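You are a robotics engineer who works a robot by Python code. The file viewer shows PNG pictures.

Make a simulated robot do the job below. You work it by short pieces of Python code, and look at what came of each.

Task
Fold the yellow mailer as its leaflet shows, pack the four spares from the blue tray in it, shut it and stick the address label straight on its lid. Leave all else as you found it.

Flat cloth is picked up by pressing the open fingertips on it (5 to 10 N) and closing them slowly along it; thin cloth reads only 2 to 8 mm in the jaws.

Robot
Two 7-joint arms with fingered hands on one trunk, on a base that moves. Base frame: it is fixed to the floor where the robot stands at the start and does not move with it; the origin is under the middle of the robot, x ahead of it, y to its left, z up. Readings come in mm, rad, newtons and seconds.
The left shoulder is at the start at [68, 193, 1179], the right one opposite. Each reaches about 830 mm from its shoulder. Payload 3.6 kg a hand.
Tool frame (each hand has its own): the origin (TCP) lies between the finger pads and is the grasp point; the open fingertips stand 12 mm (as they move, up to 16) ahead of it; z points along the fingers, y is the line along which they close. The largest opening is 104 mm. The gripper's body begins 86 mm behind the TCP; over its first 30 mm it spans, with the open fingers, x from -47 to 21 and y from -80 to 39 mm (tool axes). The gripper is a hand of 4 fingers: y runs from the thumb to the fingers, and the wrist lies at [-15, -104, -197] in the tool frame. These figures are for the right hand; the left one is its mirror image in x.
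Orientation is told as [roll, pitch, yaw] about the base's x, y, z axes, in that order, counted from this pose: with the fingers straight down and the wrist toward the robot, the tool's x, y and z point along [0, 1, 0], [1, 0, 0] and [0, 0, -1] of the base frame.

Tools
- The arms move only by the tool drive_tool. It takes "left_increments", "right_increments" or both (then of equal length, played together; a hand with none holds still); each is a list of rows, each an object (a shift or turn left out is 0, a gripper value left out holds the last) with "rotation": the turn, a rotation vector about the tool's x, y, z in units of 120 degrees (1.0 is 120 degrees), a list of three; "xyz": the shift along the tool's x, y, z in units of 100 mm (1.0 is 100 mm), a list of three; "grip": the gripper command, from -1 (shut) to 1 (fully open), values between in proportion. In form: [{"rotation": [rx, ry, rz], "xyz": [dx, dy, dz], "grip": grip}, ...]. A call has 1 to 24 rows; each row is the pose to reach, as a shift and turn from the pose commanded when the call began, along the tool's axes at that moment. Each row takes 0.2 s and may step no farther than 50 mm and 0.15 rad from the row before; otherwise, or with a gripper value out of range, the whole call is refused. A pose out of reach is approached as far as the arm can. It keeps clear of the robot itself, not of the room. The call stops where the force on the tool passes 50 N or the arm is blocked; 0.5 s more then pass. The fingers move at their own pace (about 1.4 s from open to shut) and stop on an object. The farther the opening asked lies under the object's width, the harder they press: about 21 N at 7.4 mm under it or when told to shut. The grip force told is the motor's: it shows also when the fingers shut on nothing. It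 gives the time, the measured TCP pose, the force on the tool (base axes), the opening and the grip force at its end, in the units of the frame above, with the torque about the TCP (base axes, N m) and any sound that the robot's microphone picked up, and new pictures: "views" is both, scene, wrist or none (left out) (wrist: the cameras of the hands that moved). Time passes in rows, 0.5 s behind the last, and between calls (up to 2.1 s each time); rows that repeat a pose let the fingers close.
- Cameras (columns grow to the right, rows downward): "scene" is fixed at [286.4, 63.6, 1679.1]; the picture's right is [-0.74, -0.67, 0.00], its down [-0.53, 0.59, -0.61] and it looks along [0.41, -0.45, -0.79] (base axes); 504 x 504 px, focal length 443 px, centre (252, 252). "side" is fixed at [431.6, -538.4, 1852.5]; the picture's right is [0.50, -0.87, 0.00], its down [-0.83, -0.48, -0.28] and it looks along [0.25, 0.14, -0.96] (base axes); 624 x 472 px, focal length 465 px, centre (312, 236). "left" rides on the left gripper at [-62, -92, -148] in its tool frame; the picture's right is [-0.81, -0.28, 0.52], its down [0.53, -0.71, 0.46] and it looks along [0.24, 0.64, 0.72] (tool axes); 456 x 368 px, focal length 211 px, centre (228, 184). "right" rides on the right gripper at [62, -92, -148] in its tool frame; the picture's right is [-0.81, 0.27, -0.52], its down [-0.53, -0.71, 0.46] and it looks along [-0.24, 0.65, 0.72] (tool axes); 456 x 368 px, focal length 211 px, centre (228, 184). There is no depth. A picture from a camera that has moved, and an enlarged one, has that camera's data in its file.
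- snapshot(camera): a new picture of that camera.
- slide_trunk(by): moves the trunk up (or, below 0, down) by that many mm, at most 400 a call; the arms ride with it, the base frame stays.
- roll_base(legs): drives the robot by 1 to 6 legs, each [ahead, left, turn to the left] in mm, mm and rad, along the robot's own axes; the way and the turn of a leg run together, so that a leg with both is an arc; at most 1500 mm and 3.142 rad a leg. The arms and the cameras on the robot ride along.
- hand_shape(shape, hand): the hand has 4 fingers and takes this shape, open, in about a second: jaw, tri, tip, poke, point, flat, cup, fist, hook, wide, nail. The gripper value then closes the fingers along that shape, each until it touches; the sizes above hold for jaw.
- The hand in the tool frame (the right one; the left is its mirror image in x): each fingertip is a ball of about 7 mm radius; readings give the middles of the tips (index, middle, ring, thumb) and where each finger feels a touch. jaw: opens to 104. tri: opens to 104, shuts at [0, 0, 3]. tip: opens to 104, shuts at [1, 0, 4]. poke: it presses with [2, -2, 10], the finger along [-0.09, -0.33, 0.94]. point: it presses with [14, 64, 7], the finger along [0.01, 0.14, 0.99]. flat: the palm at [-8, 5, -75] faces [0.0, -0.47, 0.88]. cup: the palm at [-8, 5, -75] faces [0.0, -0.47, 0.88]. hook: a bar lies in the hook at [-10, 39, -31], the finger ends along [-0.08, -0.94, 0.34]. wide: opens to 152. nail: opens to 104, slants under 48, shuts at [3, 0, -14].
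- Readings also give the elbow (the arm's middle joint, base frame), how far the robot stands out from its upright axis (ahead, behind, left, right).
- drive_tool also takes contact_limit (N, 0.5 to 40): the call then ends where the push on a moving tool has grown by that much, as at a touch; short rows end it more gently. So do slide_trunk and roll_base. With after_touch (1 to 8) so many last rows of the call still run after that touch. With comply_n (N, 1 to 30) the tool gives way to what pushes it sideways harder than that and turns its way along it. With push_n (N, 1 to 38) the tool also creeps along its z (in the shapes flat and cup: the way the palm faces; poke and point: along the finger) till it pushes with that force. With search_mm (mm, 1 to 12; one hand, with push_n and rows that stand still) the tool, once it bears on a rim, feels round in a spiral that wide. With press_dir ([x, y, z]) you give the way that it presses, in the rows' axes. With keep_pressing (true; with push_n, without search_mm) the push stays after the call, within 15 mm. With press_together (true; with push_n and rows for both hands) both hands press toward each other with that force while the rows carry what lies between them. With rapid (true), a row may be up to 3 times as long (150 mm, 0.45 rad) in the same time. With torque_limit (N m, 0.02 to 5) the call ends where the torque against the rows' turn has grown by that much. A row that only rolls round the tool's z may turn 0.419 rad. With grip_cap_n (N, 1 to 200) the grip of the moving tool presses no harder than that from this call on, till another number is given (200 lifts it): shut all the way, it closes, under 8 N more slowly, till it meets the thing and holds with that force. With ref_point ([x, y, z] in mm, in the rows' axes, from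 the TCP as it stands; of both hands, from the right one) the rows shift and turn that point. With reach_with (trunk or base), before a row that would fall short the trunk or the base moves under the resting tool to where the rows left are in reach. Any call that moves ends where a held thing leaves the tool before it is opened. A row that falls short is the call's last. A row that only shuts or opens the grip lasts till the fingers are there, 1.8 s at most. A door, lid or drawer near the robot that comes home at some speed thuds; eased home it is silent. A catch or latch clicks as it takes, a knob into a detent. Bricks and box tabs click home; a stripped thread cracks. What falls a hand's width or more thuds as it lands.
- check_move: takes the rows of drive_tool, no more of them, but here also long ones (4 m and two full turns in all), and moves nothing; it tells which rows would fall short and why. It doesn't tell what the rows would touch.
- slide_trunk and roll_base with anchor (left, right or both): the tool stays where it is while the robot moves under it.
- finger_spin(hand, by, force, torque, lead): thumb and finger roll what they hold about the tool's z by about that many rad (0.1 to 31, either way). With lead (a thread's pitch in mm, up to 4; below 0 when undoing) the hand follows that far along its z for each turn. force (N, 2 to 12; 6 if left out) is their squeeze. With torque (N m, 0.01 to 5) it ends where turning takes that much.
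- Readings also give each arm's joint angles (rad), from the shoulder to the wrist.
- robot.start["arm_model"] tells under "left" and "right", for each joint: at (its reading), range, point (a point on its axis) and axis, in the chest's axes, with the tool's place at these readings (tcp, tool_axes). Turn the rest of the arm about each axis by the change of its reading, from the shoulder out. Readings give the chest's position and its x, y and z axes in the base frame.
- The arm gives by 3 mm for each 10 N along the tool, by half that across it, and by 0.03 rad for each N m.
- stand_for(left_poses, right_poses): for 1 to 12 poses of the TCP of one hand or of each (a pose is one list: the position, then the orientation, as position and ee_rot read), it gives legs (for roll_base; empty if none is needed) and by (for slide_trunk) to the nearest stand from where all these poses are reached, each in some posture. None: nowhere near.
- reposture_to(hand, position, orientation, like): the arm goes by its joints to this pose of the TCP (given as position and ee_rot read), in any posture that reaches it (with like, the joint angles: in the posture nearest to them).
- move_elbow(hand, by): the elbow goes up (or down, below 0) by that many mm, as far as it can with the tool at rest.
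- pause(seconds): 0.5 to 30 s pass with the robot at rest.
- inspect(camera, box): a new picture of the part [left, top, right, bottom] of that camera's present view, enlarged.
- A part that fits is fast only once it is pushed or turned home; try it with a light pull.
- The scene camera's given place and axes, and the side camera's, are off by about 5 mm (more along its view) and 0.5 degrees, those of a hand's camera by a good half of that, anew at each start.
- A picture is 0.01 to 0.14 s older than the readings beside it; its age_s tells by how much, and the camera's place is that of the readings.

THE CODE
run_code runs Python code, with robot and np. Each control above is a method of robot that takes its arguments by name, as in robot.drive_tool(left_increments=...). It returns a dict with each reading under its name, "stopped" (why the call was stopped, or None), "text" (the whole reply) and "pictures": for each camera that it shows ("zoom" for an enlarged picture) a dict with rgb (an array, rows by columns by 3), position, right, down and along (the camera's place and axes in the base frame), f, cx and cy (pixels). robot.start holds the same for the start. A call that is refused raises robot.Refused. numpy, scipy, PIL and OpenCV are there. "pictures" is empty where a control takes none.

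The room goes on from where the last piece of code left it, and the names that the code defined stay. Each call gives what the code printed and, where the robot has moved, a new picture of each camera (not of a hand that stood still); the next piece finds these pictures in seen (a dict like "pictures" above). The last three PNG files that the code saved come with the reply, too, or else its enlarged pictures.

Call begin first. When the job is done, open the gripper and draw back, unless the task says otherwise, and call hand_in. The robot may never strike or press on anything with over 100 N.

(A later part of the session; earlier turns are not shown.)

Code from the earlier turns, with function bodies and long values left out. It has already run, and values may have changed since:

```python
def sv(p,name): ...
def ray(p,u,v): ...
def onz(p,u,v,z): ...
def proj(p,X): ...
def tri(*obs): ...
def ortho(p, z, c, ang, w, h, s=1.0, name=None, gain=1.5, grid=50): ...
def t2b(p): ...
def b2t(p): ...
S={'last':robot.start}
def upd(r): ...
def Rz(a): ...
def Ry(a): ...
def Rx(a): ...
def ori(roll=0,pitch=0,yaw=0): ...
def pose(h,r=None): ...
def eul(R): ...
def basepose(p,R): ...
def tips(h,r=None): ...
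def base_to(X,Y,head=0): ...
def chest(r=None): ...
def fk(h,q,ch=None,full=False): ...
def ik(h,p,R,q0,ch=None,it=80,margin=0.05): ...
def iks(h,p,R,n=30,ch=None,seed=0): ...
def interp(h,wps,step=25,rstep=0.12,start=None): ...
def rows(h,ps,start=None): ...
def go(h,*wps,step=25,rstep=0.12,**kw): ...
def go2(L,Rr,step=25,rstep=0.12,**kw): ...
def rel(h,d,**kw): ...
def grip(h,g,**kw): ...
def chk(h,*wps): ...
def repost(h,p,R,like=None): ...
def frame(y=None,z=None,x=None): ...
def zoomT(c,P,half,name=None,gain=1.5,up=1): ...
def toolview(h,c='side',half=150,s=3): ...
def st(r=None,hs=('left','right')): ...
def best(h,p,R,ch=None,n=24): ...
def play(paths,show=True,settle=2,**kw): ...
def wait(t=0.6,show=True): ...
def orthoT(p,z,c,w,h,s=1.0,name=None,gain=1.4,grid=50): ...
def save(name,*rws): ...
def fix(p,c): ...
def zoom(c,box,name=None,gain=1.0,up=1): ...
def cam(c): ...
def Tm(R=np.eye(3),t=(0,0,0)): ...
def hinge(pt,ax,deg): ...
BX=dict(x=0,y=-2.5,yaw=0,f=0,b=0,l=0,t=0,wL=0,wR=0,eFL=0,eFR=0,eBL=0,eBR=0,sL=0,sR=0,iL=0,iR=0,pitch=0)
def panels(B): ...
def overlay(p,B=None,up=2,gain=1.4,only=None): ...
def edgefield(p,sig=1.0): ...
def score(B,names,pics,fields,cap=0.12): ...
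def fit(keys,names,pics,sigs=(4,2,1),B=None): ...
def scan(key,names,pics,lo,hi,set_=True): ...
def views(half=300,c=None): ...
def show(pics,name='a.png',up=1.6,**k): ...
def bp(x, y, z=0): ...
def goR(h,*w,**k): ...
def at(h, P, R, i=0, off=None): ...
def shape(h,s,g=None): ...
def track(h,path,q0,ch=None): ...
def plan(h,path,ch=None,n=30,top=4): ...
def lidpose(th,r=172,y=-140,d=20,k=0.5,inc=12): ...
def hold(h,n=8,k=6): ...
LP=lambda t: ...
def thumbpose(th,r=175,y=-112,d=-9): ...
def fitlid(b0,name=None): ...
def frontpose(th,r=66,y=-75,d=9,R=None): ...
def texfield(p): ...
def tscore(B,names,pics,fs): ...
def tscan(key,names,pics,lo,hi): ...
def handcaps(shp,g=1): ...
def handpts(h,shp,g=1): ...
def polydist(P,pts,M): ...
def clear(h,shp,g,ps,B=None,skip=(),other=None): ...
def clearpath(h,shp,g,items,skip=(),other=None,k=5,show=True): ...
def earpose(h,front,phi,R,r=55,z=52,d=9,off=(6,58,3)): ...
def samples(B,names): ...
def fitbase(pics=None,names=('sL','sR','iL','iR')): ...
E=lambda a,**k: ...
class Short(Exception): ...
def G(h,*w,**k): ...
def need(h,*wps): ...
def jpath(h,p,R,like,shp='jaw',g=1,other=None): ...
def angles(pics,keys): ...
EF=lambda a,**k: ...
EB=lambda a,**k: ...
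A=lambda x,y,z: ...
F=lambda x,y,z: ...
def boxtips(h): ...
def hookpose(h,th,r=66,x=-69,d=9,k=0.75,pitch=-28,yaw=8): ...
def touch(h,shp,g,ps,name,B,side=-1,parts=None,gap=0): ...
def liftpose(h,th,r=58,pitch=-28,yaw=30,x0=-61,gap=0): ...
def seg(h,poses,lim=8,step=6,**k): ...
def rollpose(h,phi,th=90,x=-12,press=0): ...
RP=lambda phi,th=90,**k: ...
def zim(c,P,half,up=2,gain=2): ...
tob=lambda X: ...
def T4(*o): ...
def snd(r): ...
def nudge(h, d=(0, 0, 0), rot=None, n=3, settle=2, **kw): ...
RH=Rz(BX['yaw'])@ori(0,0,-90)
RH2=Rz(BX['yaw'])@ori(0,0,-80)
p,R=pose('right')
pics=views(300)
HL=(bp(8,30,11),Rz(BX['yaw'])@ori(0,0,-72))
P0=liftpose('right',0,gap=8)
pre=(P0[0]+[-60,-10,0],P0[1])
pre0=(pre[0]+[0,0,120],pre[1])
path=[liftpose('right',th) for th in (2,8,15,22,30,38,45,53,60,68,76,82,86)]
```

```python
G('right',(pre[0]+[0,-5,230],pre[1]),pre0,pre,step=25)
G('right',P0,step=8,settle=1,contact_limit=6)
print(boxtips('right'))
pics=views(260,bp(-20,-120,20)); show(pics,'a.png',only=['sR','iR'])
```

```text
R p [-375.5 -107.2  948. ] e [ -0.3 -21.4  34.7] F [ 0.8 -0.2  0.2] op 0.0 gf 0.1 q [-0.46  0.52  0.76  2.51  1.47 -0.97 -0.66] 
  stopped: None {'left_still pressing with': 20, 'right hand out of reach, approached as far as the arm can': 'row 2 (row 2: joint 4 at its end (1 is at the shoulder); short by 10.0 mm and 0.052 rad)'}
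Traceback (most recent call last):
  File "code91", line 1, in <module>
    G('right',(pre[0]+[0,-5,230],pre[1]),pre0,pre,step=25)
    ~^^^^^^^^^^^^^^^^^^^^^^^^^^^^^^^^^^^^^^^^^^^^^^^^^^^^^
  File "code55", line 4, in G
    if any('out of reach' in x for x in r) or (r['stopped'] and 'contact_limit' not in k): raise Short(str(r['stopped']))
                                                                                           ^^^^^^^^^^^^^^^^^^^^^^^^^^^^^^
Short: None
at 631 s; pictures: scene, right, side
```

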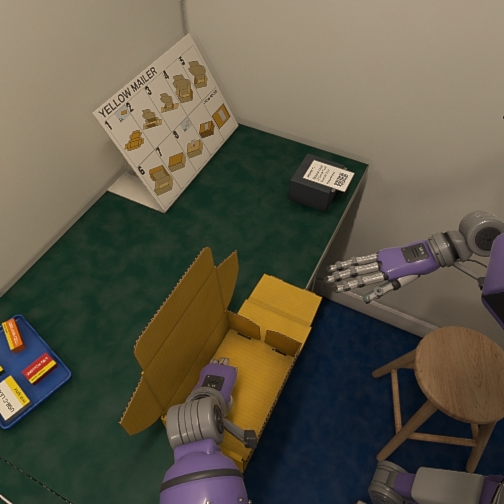

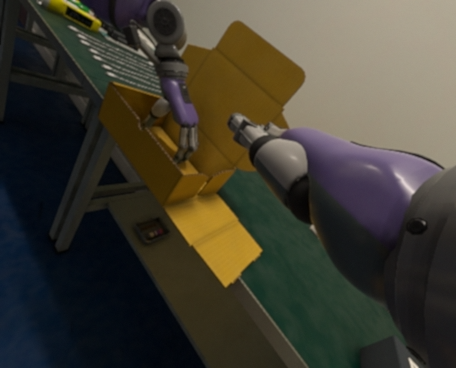

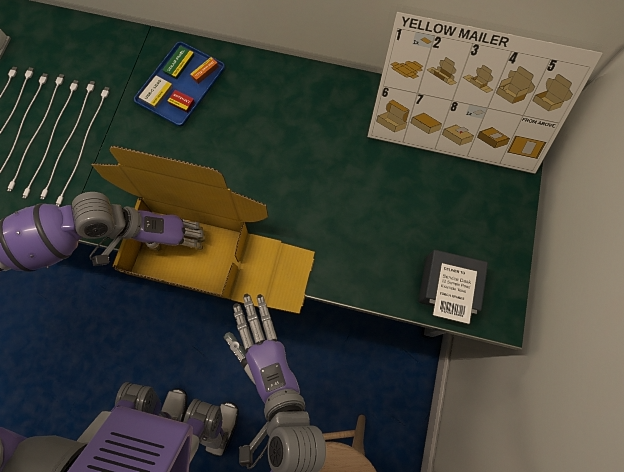

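```python
w=[(np.array([-380,-100,880.]),pre[1]),(np.array([-398,-92,800.]),pre[1]),(pre[0]+[5,0,0],pre[1])]
print(chk('right',*w,P0))
clearpath('right','flat',1,[(a,{}) for a in w+[P0]])
G('right',*w,step=20)
G('right',P0,step=8,settle=1,contact_limit=6)
print(boxtips('right'))
pics=views(260,bp(-20,-120,20)); show(pics,'a.png',only=['sR','iR'])
```

```text
every row is in reach
right fingertips at the last pose, as now bent (base frame): [[488.0, -339.0, 776.0], [511.0, -346.0, 776.0], [521.0, -369.0, 776.0], [435.0, -350.0, 778.0]]
   sR:8(M1@3) iR:13(M1@3) table:21(G2@3) base:43(I2@3) f:45(I2@3)
R p [-401.2  -89.6  711.6] e [  0.1 -28.   29.3] F [-0.1  0.2 -0.1] op 0.0 gf 0.1 q [-0.34  0.2   0.34  1.8   1.78 -0.74 -1.73] 
  stopped: None {'left_still pressing with': 20}
R p [-343.9  -79.8  709.5] e [  0.1 -27.8  29.3] F [-0.3  1.3  0. ] op 0.0 gf 0.0 q [-0.2   0.26  0.24  1.76  1.67 -0.66 -1.58] 
  stopped: None {'left_still pressing with': 20}
[[ -81.2 -167.   -26.8]
 [ -60.5 -180.9  -26.7]
 [ -57.9 -205.6  -27.4]
 [-134.6 -165.5  -25. ]]
at 638 s; pictures: scene, right, side, a.png
```

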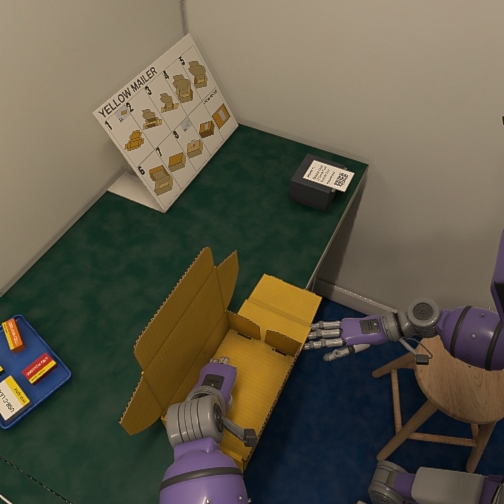

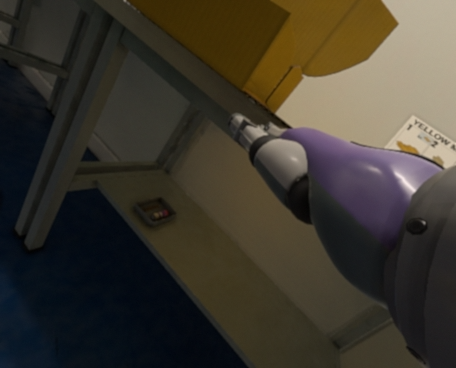

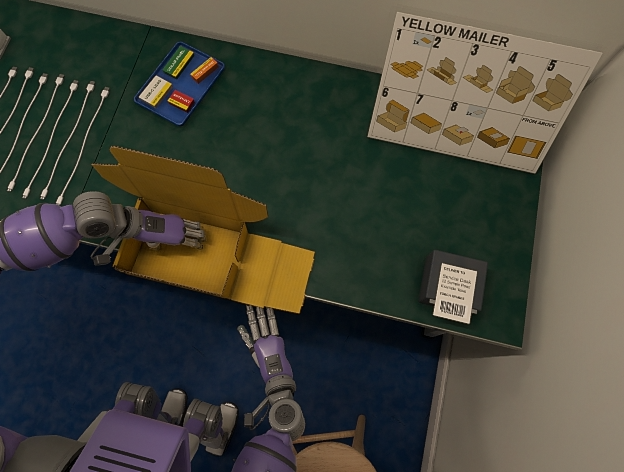

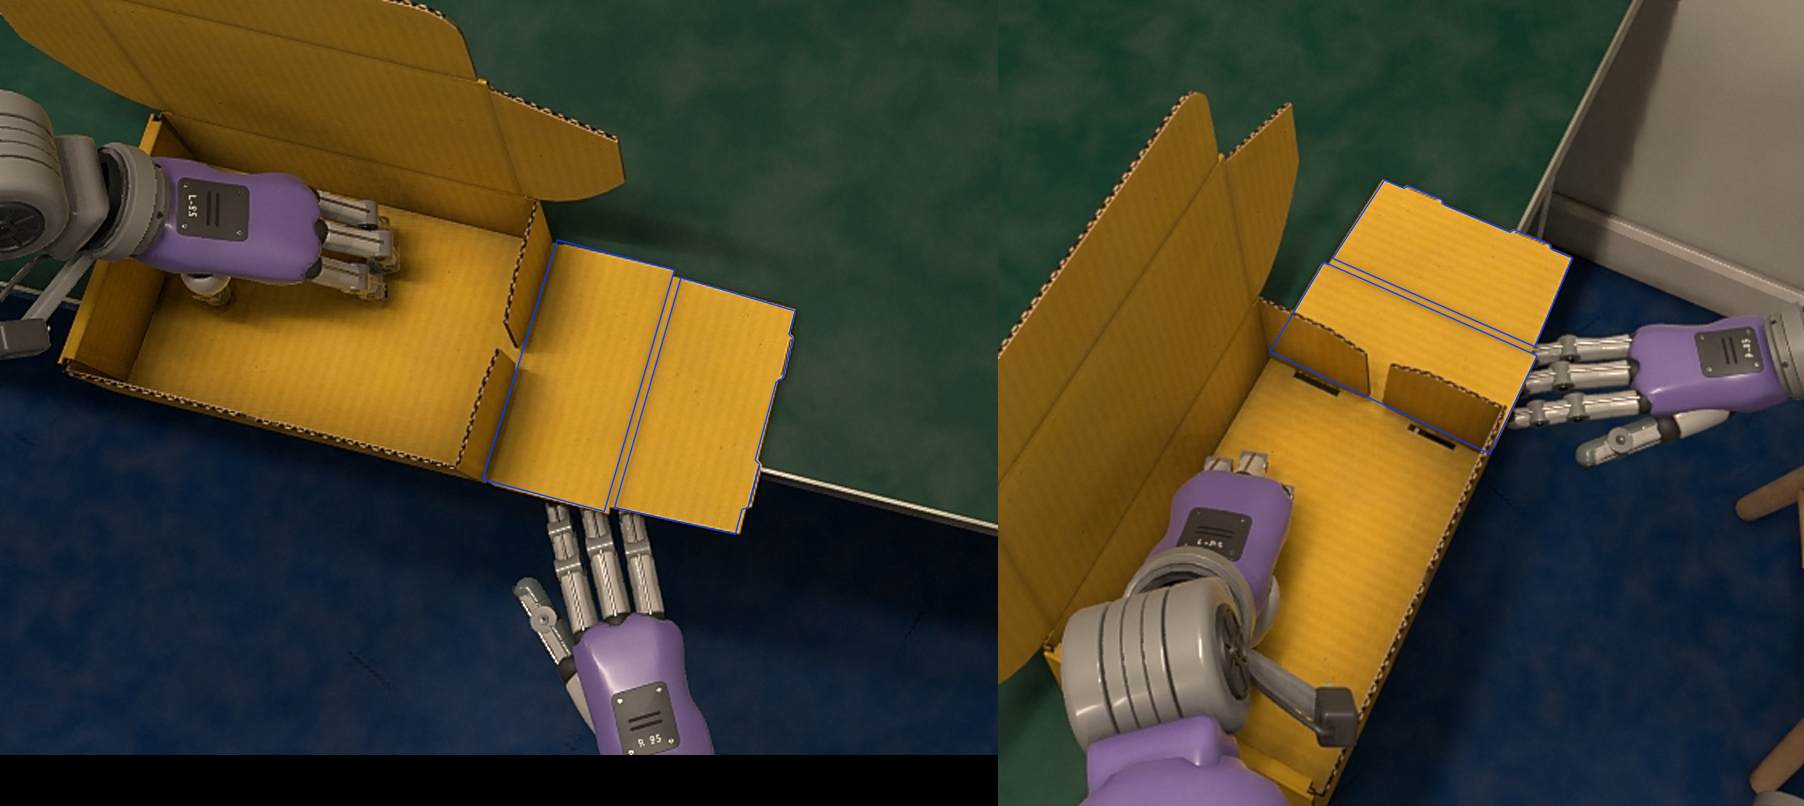

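```python
seg('right',[liftpose('right',th) for th in (2,8,15,22,30,38,45)],lim=9)
seg('right',[liftpose('right',th) for th in (53,60,68,76,82,86)],lim=10)
BX['sR']=86
pics=views(260,bp(-20,-100,60)); show(pics,'a.png',only=['sR','iR','base'])
```

```text
R p [-329.   -83.6  772.9] e [  0.  -19.   29.7] F [-0.4 -1.2 -2.9] op 95.9 gf 0.1 q [-0.22  0.41  0.23  2.07  1.14 -0.7  -0.86] {'touch': [[17.1, 103.0, -37.0], None, None, None]}
  stopped: None {'left_still pressing with': 20}
R p [-332.4  -54.8  815.3] e [ -0.1 -14.3  29. ] F [ 0.  -1.3 -0.7] op 0.0 gf 0.0 q [-0.19  0.36  0.22  2.28  0.85 -0.91 -0.55] {'touch': [[17.5, 105.2, -24.7], None, None, None]}
  stopped: None {'left_still pressing with': 20}
at 645 s; pictures: scene, right, side, a.png
```

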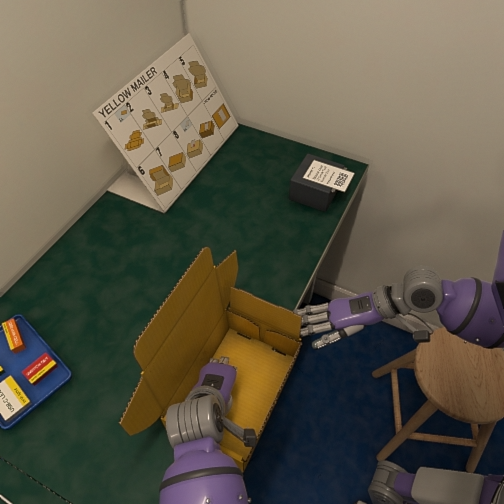

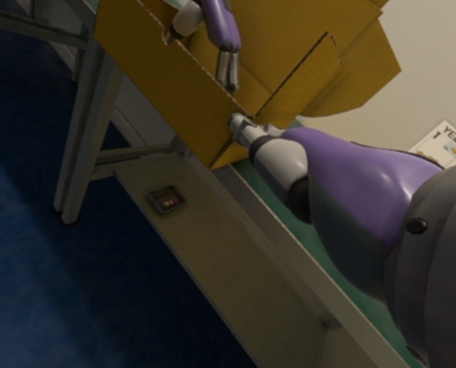

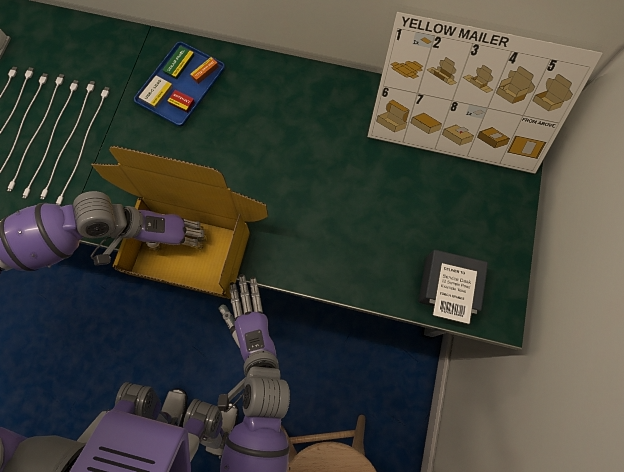

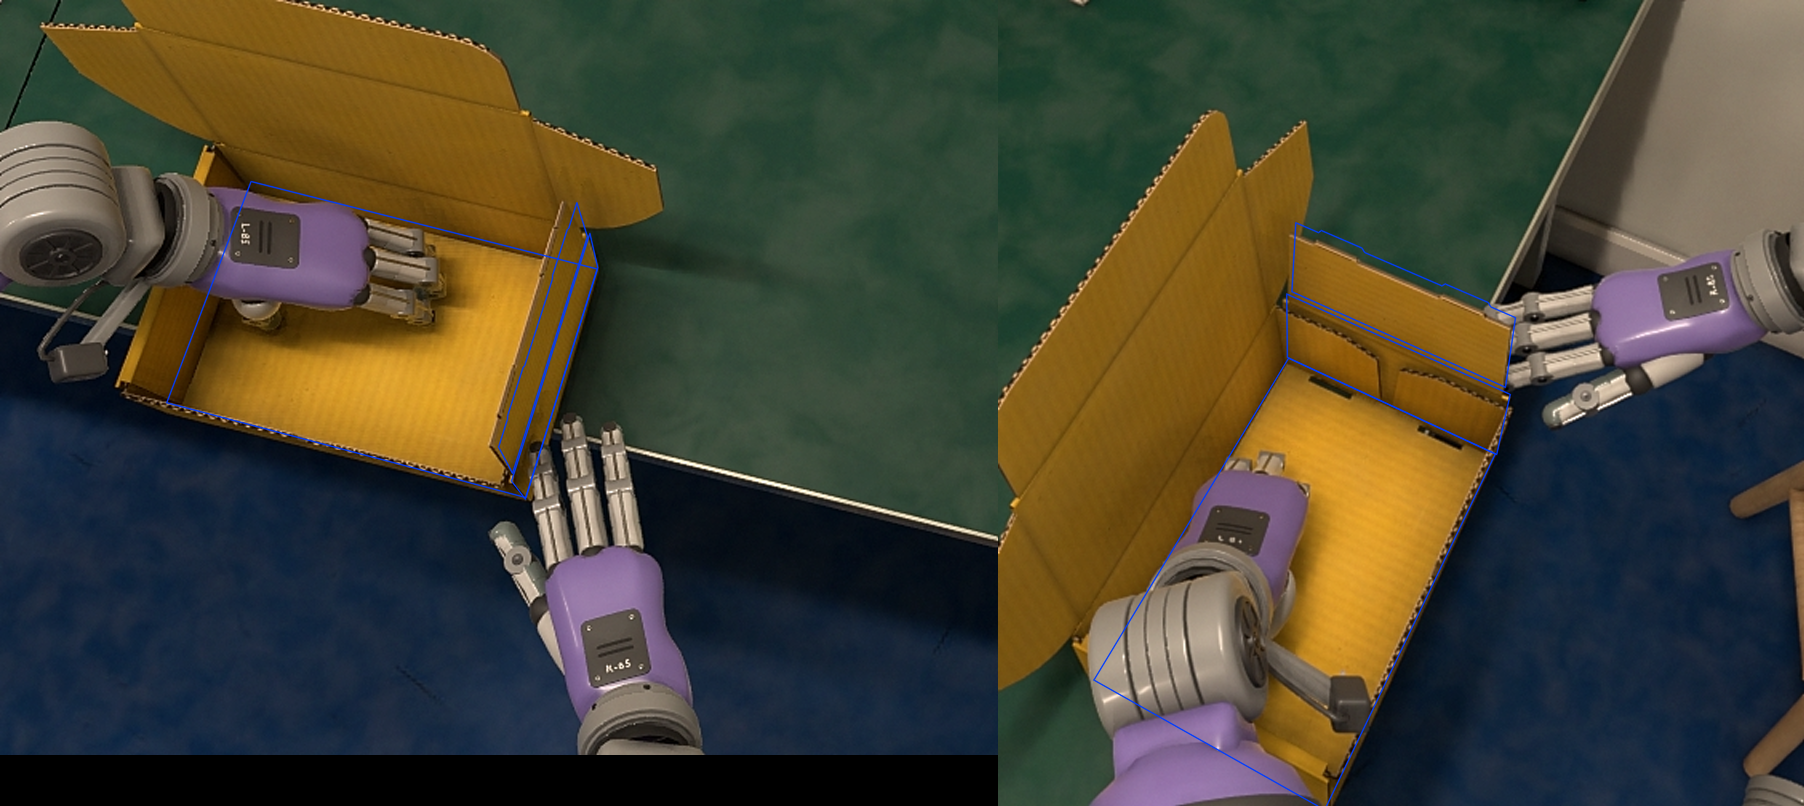

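```python
seg('right',[liftpose('right',th) for th in (76,68,60,53,45)],lim=9,step=8)
p,R=pose('right')
G('right',(p+[-15,-25,5],R),(p+[-30,-90,80],R),step=15)
pics=views(260,bp(-20,-100,60))
BX['sR']=55; tscan('sR',['sR','iR'],pics,40,75)
show(pics,'a.png',only=['sR','iR','base'])
A0=rollpose('right',0,55); print(A0[0],eul(A0[1]))
P1=[rollpose('right',0,th) for th in (55,62,70,78,85,90)]
P2=[rollpose('right',ph) for ph in (8,16,25,35,45,55,65,75,85,95,105,115,125,135,145,152,158,164)]
out=(A0[0]+[0,-45,5],A0[1])
print(chk('right',(out[0]+[-60,-10,40],out[1]),out,*P1,*P2[::2]))
HLn=pose('left')
for th,a in zip((55,62,70,78,85,90),P1): clearpath('right','jaw',a[2],[(a[:2],{'sR':th})],other=('left','jaw',0.65,HLn))
for ph,a in list(zip((8,16,25,35,45,55,65,75,85,95,105,115,125,135,145,152,158,164),P2))[::3]: print(ph,end='');clearpath('right','jaw',a[2],[(a[:2],{'sR':90,'iR':ph})],other=('left','jaw',0.65,HLn))
```

```text
R p [-328.1  -79.8  777.3] e [ -0.1 -19.2  29.9] F [ 0.2  0.1 -0.2] op 0.0 gf 0.0 q [-0.22  0.41  0.22  2.09  1.13 -0.7  -0.83] 
  stopped: None {'left_still pressing with': 20}
R p [-357.9 -170.8  857.7] e [ -0.1 -19.3  29.9] F [-0.5 -0.2  0.5] op 0.0 gf 0.0 q [-0.44  0.58  0.6   2.17  1.52 -0.79 -0.91] 
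  stopped: None {'left_still pressing with': 20}
sR 53.0 score 0.35 median 0.19
[-217.12  -97.68  879.16] [  0.   -42.94  89.5 ]
every row is in reach
right fingertips at the last pose, as now bent (base frame): [[505.0, -177.0, 869.0], [523.0, -158.0, 866.0], [548.0, -164.0, 867.0], [487.0, -223.0, 889.0]]
   iR:-3(M1@0) sR:38(M2@0) table:47(T2@0) wR:72(G1@0) eFR:81(I2@0)
   iR:2(M1@0) sR:38(M2@0) table:55(T2@0) wR:64(G1@0) eFR:72(I2@0)
   iR:3(M2@0) sR:38(M2@0) wR:58(G0@0) table:62(T2@0) eFR:62(I2@0)
   iR:2(M2@0) sR:37(M2@0) eFR:54(I2@0) wR:55(G0@0) eBR:57(G2@0)
   iR:2(M2@0) sR:37(M2@0) eFR:48(I2@0) eBR:51(G2@0) wR:55(G0@0)
   iR:2(M2@0) sR:37(M2@0) eFR:44(I2@0) eBR:48(G2@0) wR:54(palm0@0)
8   iR:1(M2@0) sR:37(M2@0) eFR:43(T2@0) eBR:45(T2@0) wR:52(palm0@0)
35   iR:-0(M2@0) sR:16(T2@0) eFR:21(T2@0) eBR:27(T2@0) wR:48(palm0@0)
65   iR:-2(M2@0) sR:-0(T2@0) eFR:5(T2@0) eBR:14(T2@0) wR:46(palm0@0)
95   iR:-1(M2@0) sR:-0(T2@0) eFR:4(T2@0) eBR:13(T2@0) wR:46(palm0@0)
125   iR:-3(M2@0) sR:-1(T2@0) eFR:4(T2@0) eBR:13(T2@0) wR:39(drum0@0)
152   iR:-3(M2@0) sR:-1(T2@0) eFR:4(T2@0) eBR:12(T2@0) wR:26(drum0@0)
at 650 s; pictures: scene, right, side, a.png
```

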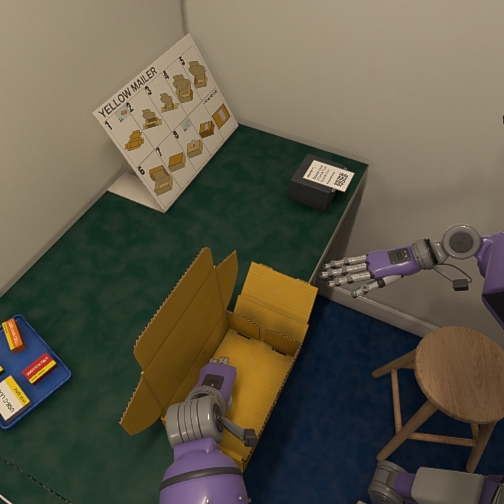

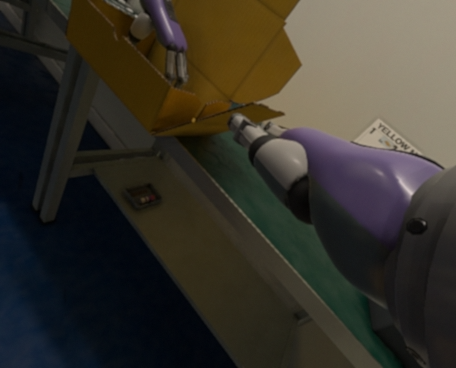

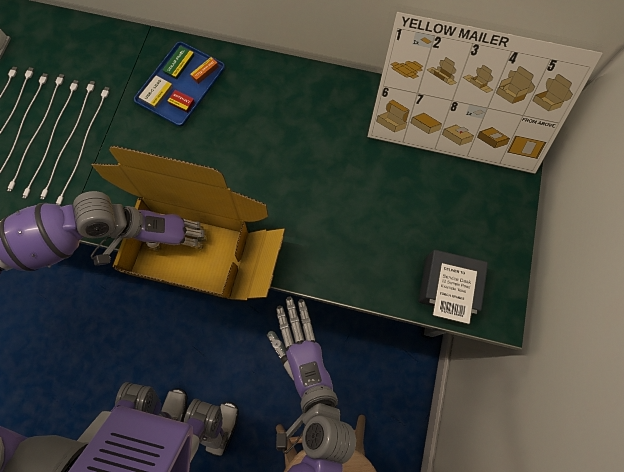

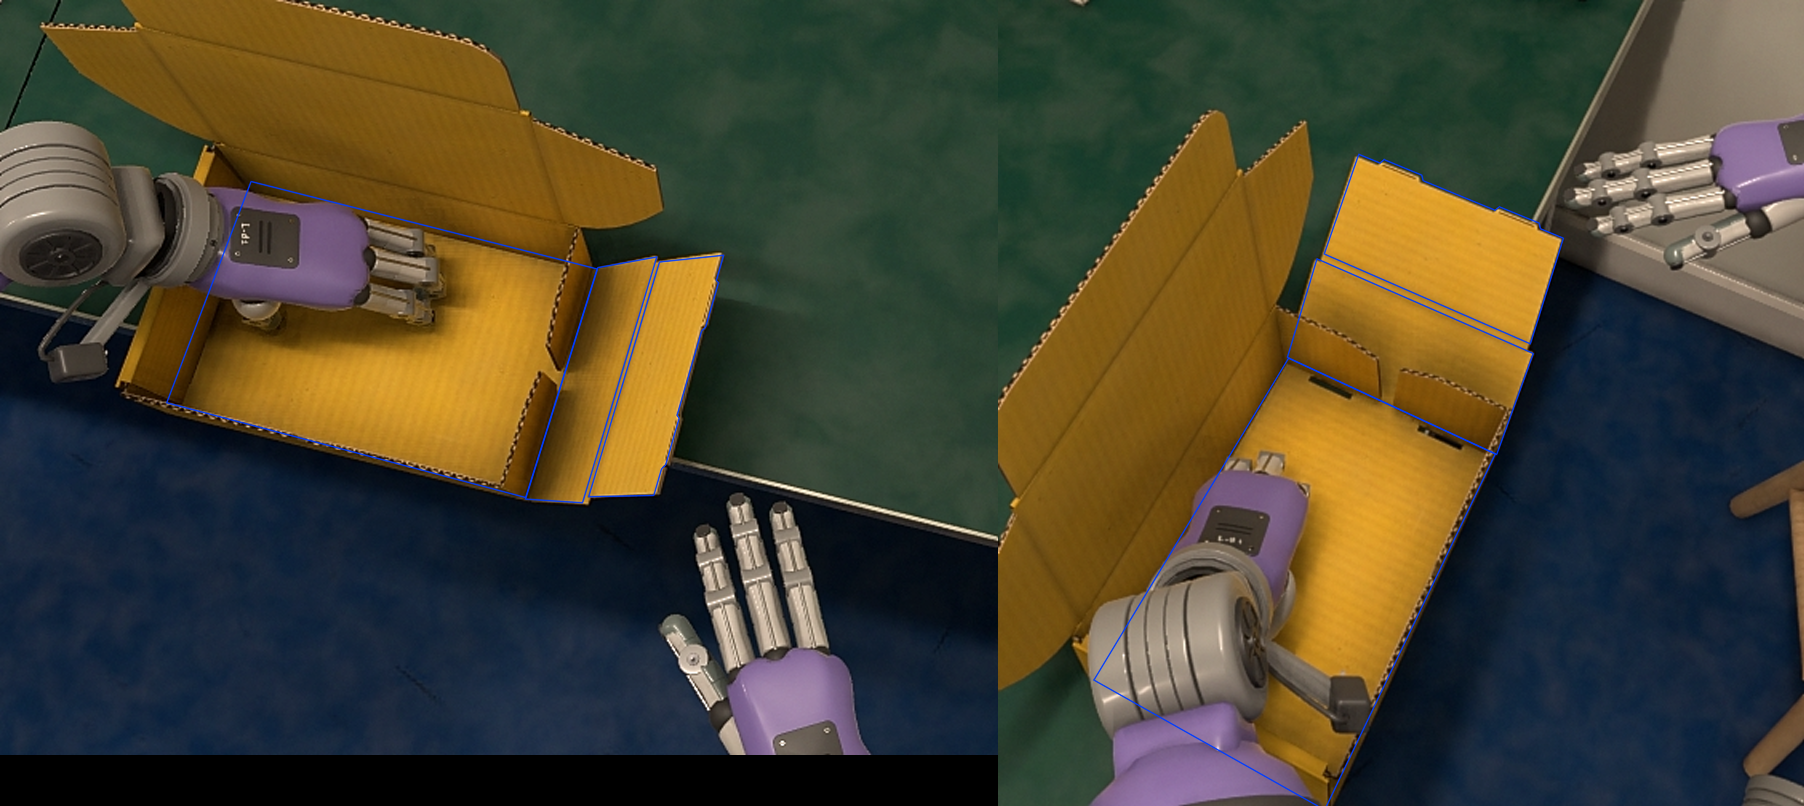

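```python
clearpath('left','jaw',0.65,[(HLn,{'sR':90,'iR':ph}) for ph in range(60,170,10)],skip=('base','table'))
shape('right','jaw',0)
out=(A0[0]+[0,-35,3],A0[1])
G('right',(out[0]+[-90,-15,30],ori(0,-35,70),0),(out[0]+[-30,-5,10],out[1],0),(out[0],out[1],0),step=20,settle=1)
print(boxtips('right'), S['last']['right_elbow'])
pics=views(300,bp(-20,-200,60)); show(pics,'a.png',only=['sR','iR','base'])
```

```text
Traceback (most recent call last):
  File "code95", line 1, in <module>
    clearpath('left','jaw',0.65,[(HLn,{'sR':90,'iR':ph}) for ph in range(60,170,10)],skip=('base','table'))
    ~~~~~~~~~^^^^^^^^^^^^^^^^^^^^^^^^^^^^^^^^^^^^^^^^^^^^^^^^^^^^^^^^^^^^^^^^^^^^^^^^^^^^^^^^^^^^^^^^^^^^^^
  File "code51", line 59, in clearpath
    for n,(d,part) in clear(h,shp,g,ps,{**BX,**dB},skip,other).items():
                      ~~~~~^^^^^^^^^^^^^^^^^^^^^^^^^^^^^^^^^^^
  File "code51", line 48, in clear
    for pn,part in skip:
        ^^^^^^^
ValueError: too many values to unpack (expected 2)
at 650 s; pictures: none, as the robot has not moved
```

```python
clearpath('left','jaw',0.65,[(HLn,{'sR':90,'iR':ph}) for ph in range(60,170,10)])
shape('right','jaw',0)
out=(A0[0]+[0,-35,3],A0[1])
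G('right',(out[0]+[-90,-15,30],ori(0,-35,70),0),(out[0]+[-30,-5,10],out[1],0),(out[0],out[1],0),step=20,settle=1)
print(boxtips('right'), S['last']['right_elbow'])
pics=views(300,bp(-20,-200,60)); show(pics,'a.png',only=['sR','iR','base'])
```

```text
   base:-1(M2@0) table:2(M2@0) iR:13(M0@5) b:21(G1@0) l:25(palm0@0)
R p [-218.5 -131.7  883.9] e [ -0.2 -43.1  89.9] F [ 0.1 -0.3 -0.1] op 52.2 gf 0.0 q [ 0.91  0.69 -0.16  0.83  2.03 -1.87 -1.8 ] 
  stopped: None {'left_still pressing with': 20}
[[ -19.1 -238.   101.5]
 [  -2.3 -238.4  102.2]
 [  14.3 -239.8  104.1]
 [ -12.6 -287.    56.9]] [374.1, -572.2, 1024.4]
at 656 s; pictures: scene, right, side, a.png
```

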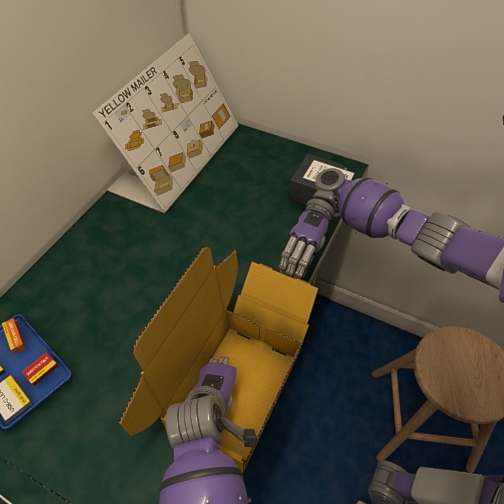

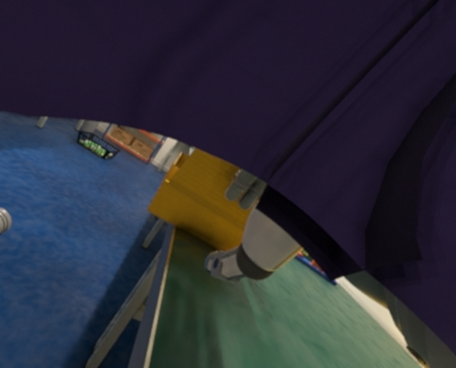

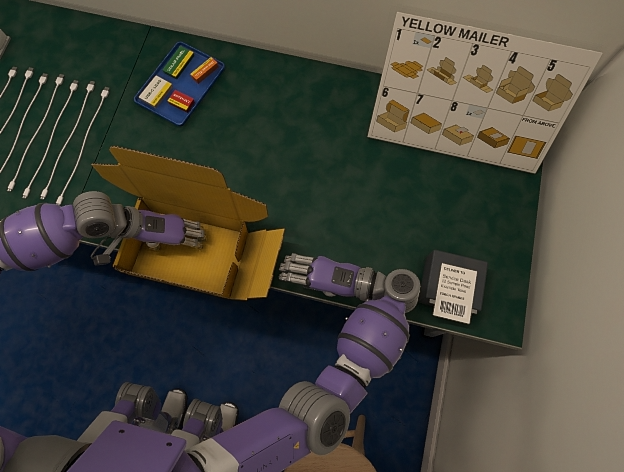

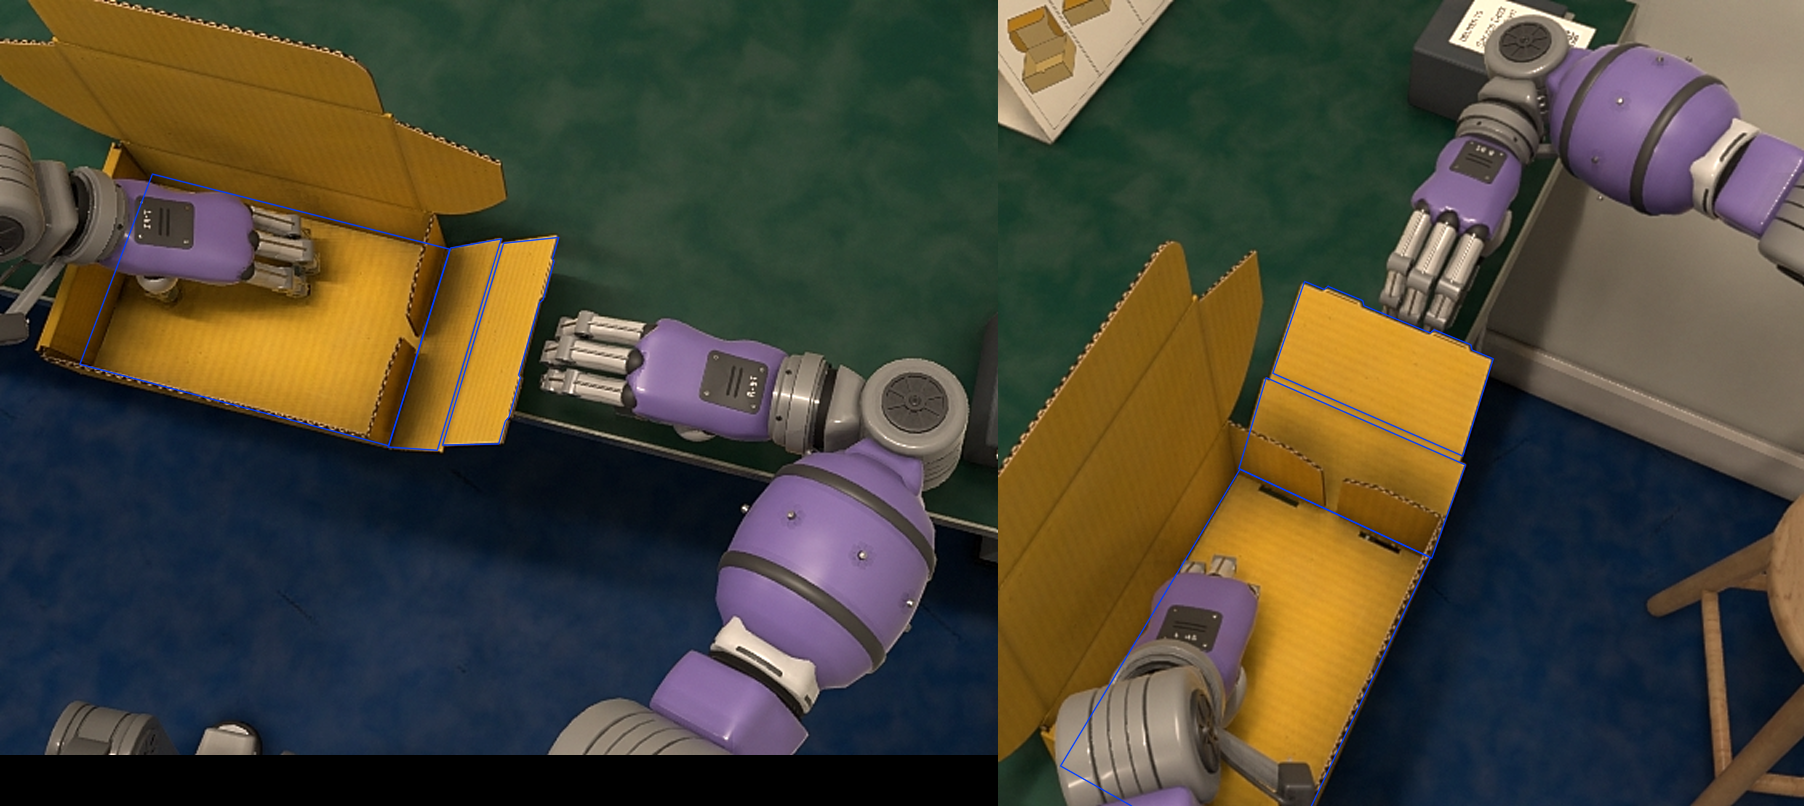

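```python
seg('right',P1,lim=9)
seg('right',[rollpose('right',ph) for ph in (8,16,25,35,45,55)],lim=10)
seg('right',[rollpose('right',ph) for ph in (65,75,85,95,105)],lim=10)
BX.update(sR=90,iR=105)
pics=views(220,bp(0,-100,60)); show(pics,'a.png',only=['sR','iR','base'])
```

```text
R p [-215.5  -25.6  903.4] e [ -0.2 -49.5  89.6] F [-0.1 -0.7  0.3] op 51.9 gf 0.1 q [ 0.75  0.58 -0.14  1.2   2.1  -1.64 -1.61] {'touch': [[11.2, 35.3, 11.5], None, None, None]}
  stopped: None {'left_still pressing with': 20}
R p [-215.    16.9  893.8] e [  0.1 -49.6  89.3] F [ 0.2 -2.5  2. ] op 51.8 gf 0.1 q [ 0.73  0.51 -0.17  1.26  2.05 -1.57 -1.59] {'touch': [None, [-8.5, 32.1, 12.4], None, None]}
  stopped: None {'left_still pressing with': 20}
R p [-216.4   29.   870.6] e [ -0.2 -24.4  89.7] F [0.4 0.4 1.6] op 52.7 gf 0.0 q [ 0.78  0.62 -0.35  1.55  1.72 -1.4  -1.31] {'touch': [None, [-11.1, 33.8, 11.5], None, None]}
  stopped: None {'left_still pressing with': 20}
at 666 s; pictures: scene, right, side, a.png
```

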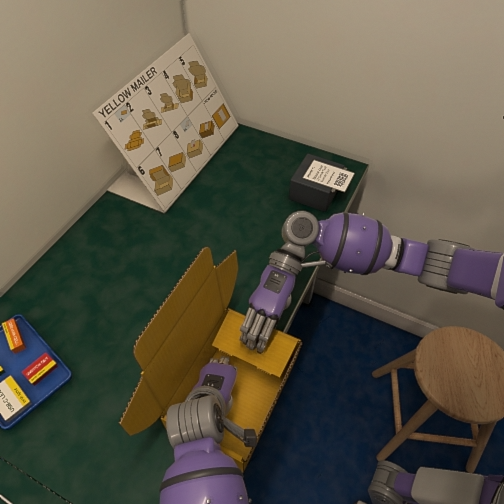

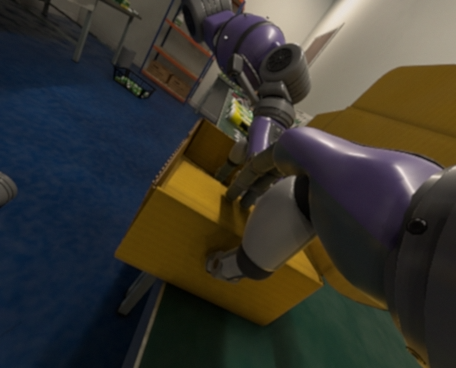

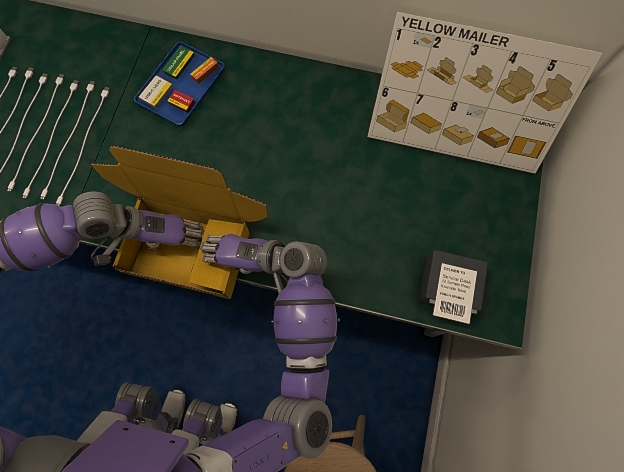

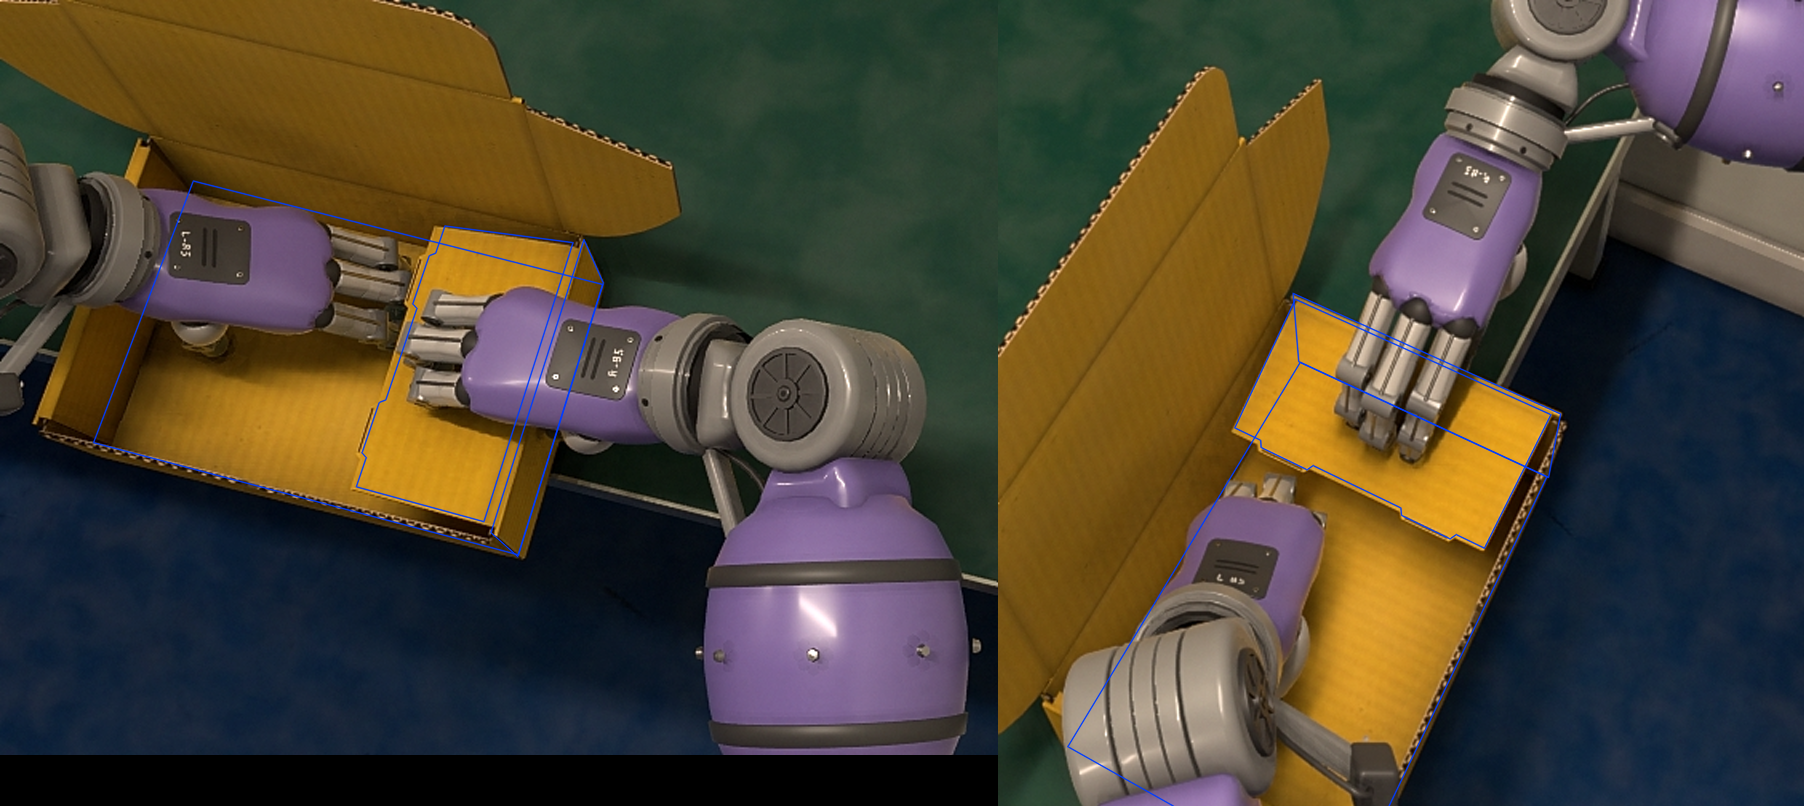

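```python
seg('right',[rollpose('right',ph) for ph in (115,125,135,145,152,158)],lim=10)
print(boxtips('right'))
R=Rz(BX['yaw'])@ori(0,0,90)
clearpath('right','jaw',33/52-1,[((bp(-8,-113,15),R),{'iR':160})],k=8)
r=go('right',(bp(-10,-114,30),R,31/52-1),(bp(-9,-112.5,15),R,34/52-1),step=4,settle=2,contact_limit=12)
print(boxtips('right'))
```

```text
R p [-217.    20.5  841.2] e [ 0.4 -1.9 89.4] F [0.4 0.5 2.2] op 31.9 gf 11.5 q [ 0.89  0.64 -0.55  1.65  1.38 -1.41 -1.06] {'touch': [[6.5, 15.3, 4.8], [-10.7, 15.6, 5.2], None, [-0.1, -12.8, 1.8]]}
  stopped: None {'left_still pressing with': 20}
[[ -18.9  -92.1   36.5]
 [  -2.   -91.1   36.1]
 [  14.1  -88.6   39.2]
 [ -13.3 -131.7   36.2]]
   iR:-8(M2@0) sR:1(T0@0) base:3(M2@0) table:6(M2@0) eFR:7(T2@0) eBR:10(T2@0) wR:14(drum0@0) l:45(palm0@0)
R p [-215.1   24.4  817. ] e [ 0.   0.  89.4] F [ 0.1 -0.5  0.4] op 33.5 gf 1.6 q [ 0.88  0.61 -0.58  1.6   1.32 -1.38 -1.08] {'touch': [[5.7, 17.1, 5.9], [-10.7, 16.6, 4.7], [-27.4, 16.5, 1.9], [-0.4, -14.8, 2.9]]}
  stopped: None {'left_still pressing with': 20}
[[ -16.8  -86.8   10.9]
 [   0.7  -85.7   11.2]
 [  15.6  -87.3   14.6]
 [ -10.9 -131.8   11.9]]
at 671 s; pictures: scene, right, side
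```

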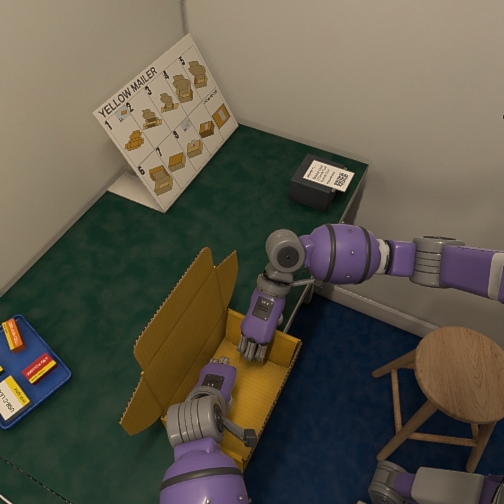

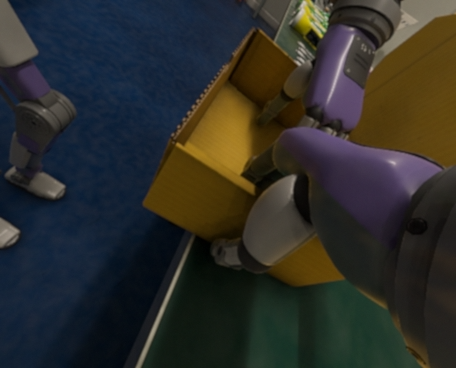

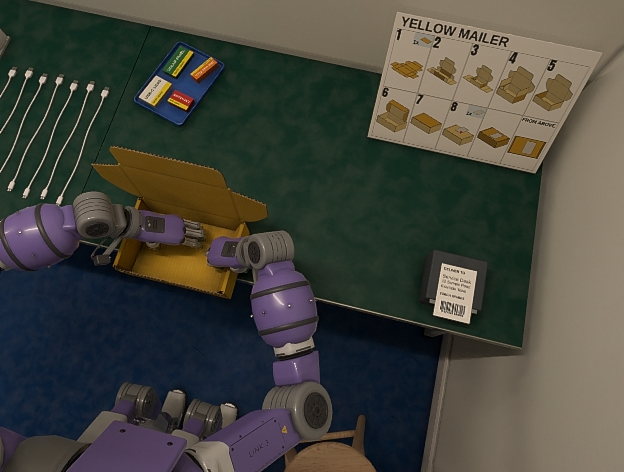

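```python
r=hold('left',32,6)
p,R=pose('right')
r=go('right',(p+[0,-5,0],R,24/52-1),step=2,settle=1)
r=grip('right',-1); print(boxtips('right')[[1,3]].ravel())
for i in range(2):
    r=nudge('right',(0,-2.5,0.5),(4,0,0)); print(boxtips('right')[[1,3]].ravel())
```

```text
L p [-193.   158.3  812.3] e [  0.7  -0.8 -72.4] F [-1.4 -0.  30.2] op 83.6 gf 0.3 q [ 1.15  0.51 -1.1   1.61  1.12 -0.97 -0.42] {'touch': [[-10.2, 52.9, 10.6], [8.1, 50.1, 11.1], None, [-4.0, -60.2, 9.5]]}
  stopped: None {'left_still pressing with': 32}
R p [-214.2   19.6  817.6] e [ 0.  -0.2 89.4] F [-0.2  2.7 -0.9] op 25.8 gf 8.7 q [ 0.88  0.62 -0.58  1.6   1.33 -1.38 -1.1 ] {'touch': [[6.4, 16.2, 4.6], [-11.5, 16.0, 5.2], [-27.3, 15.4, 0.9], [0.1, -11.5, 2.6]]}
  stopped: None {'left_still pressing with': 32}
R p [-213.7   19.2  816.5] e [ 0.1 -0.1 89.4] F [ 0.3  0.7 -0.1] op 23.3 gf 20.9 q [ 0.88  0.62 -0.58  1.6   1.33 -1.38 -1.1 ] {'touch': [[5.5, 13.1, 4.0], [-11.5, 13.9, 3.8], [-26.6, 13.3, 0.4], [-0.7, -9.6, 2.1]]}
  stopped: None {'left_still pressing with': 32}
[   1.8  -95.    10.4   -9.6 -128.7   11.4]
R p [-213.5   15.7  816.3] e [ 0.1 -4.  89.5] F [-0.5 -2.8 -0. ] op 18.0 gf 20.7 q [ 0.85  0.63 -0.54  1.57  1.4  -1.37 -1.17] {'touch': [[5.3, 9.9, 2.4], [-10.8, 10.2, 3.5], [-28.0, 10.2, -0.1], [0.0, -5.6, 1.8]]}
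  stopped: None {'left_still pressing with': 32}
[   1.3 -103.1   11.4   -9.5 -128.2   11.9]
R p [-214.2   10.3  816.8] e [-0.2 -8.  89.6] F [-0.9 -3.7 -0.5] op 10.4 gf 20.7 q [ 0.83  0.63 -0.5   1.54  1.47 -1.36 -1.24] {'touch': [[5.4, 6.2, 1.6], [-9.9, 6.1, 2.6], [-28.5, 6.7, -1.9], [-0.4, -3.4, 2.4]]}
  stopped: None {'left_still pressing with': 32}
[   1.4 -111.9   12.9  -10.  -131.5   12.1]
at 677 s; pictures: scene, right, side
```

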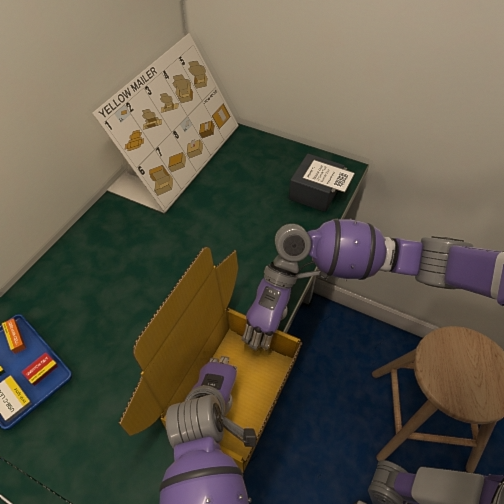

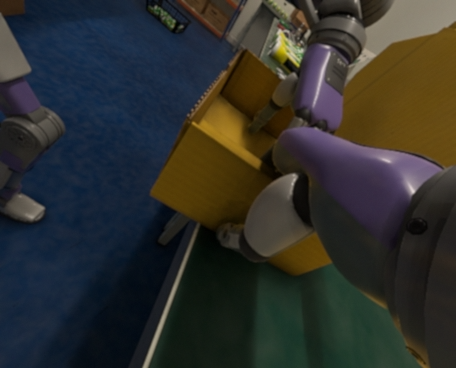

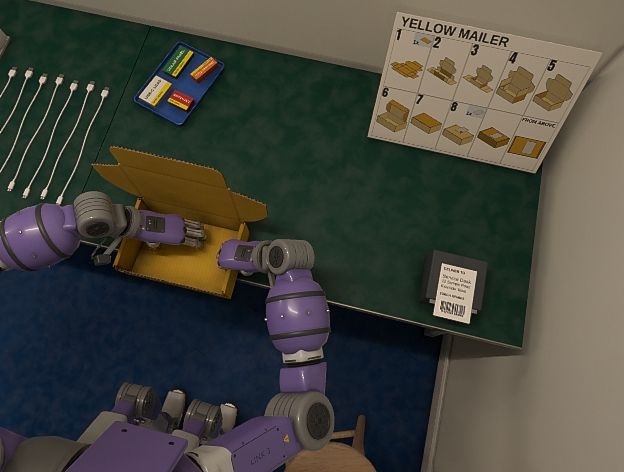

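```python
for i in range(2):
    r=nudge('right',(0,0,-0.7),(-4.5,0,0)); print(boxtips('right')[[1,3]].ravel())
r=grip('right',30/52-1); r=wait(0.5)
c=bp(0,-110,20)
save('a.png',[zim('side',c,110,up=1),zim('scene',c,110,up=1)],[overlay(zoom('left',[130,40,330,200]),only=[],up=2,gain=2.5)])
```

```text
R p [-214.    10.6  816.9] e [-0.  -3.6 89.7] F [-1.5 -2.5  0.2] op 10.4 gf 21.1 q [ 0.86  0.63 -0.54  1.57  1.4  -1.37 -1.17] {'touch': [[5.2, 6.4, 3.3], [-11.1, 5.9, 2.9], [-27.2, 6.3, -0.5], [-0.4, -3.6, 1.6]]}
  stopped: None {'left_still pressing with': 32}
[   1.5 -111.8   12.1   -9.5 -130.5   12.1]
R p [-213.4   12.9  816.2] e [-0.2  0.7 89.7] F [-0.9 -3.2 -0.6] op 9.3 gf 21.3 q [ 0.88  0.63 -0.58  1.6   1.33 -1.39 -1.1 ] {'touch': [[6.0, 5.2, 2.4], [-11.4, 6.2, 2.8], [-27.6, 5.0, -1.5], [0.4, -4.1, 1.6]]}
  stopped: None {'left_still pressing with': 32}
[   2.2 -109.7   10.6   -9.  -129.8   11.9]
R p [-214.1   12.3  816.3] e [ 0.   0.9 89.7] F [ 0.  -1.2 -0.2] op 31.1 gf 0.0 q [ 0.88  0.63 -0.58  1.6   1.33 -1.39 -1.1 ] 
  stopped: None {'left_still pressing with': 32, 'heard': 'click, click, click, click'}
L p [-192.7  158.4  812.3] e [  0.7  -0.8 -72.4] F [-1.9 -0.7 30.3] op 83.6 gf 0.2 q [ 1.15  0.51 -1.1   1.61  1.12 -0.97 -0.42] {'touch': [[-10.6, 53.2, 11.4], [7.6, 50.0, 11.2], None, [-3.6, -60.2, 9.0]]}
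R p [-214.1   12.1  816.3] e [ 0.   0.9 89.7] F [-0.  -0.  -0.5] op 30.9 gf 0.0 q [ 0.88  0.63 -0.58  1.6   1.33 -1.39 -1.1 ] 
  stopped: None {'left_still pressing with': 32}
at 681 s; pictures: scene, right, side, a.png
```

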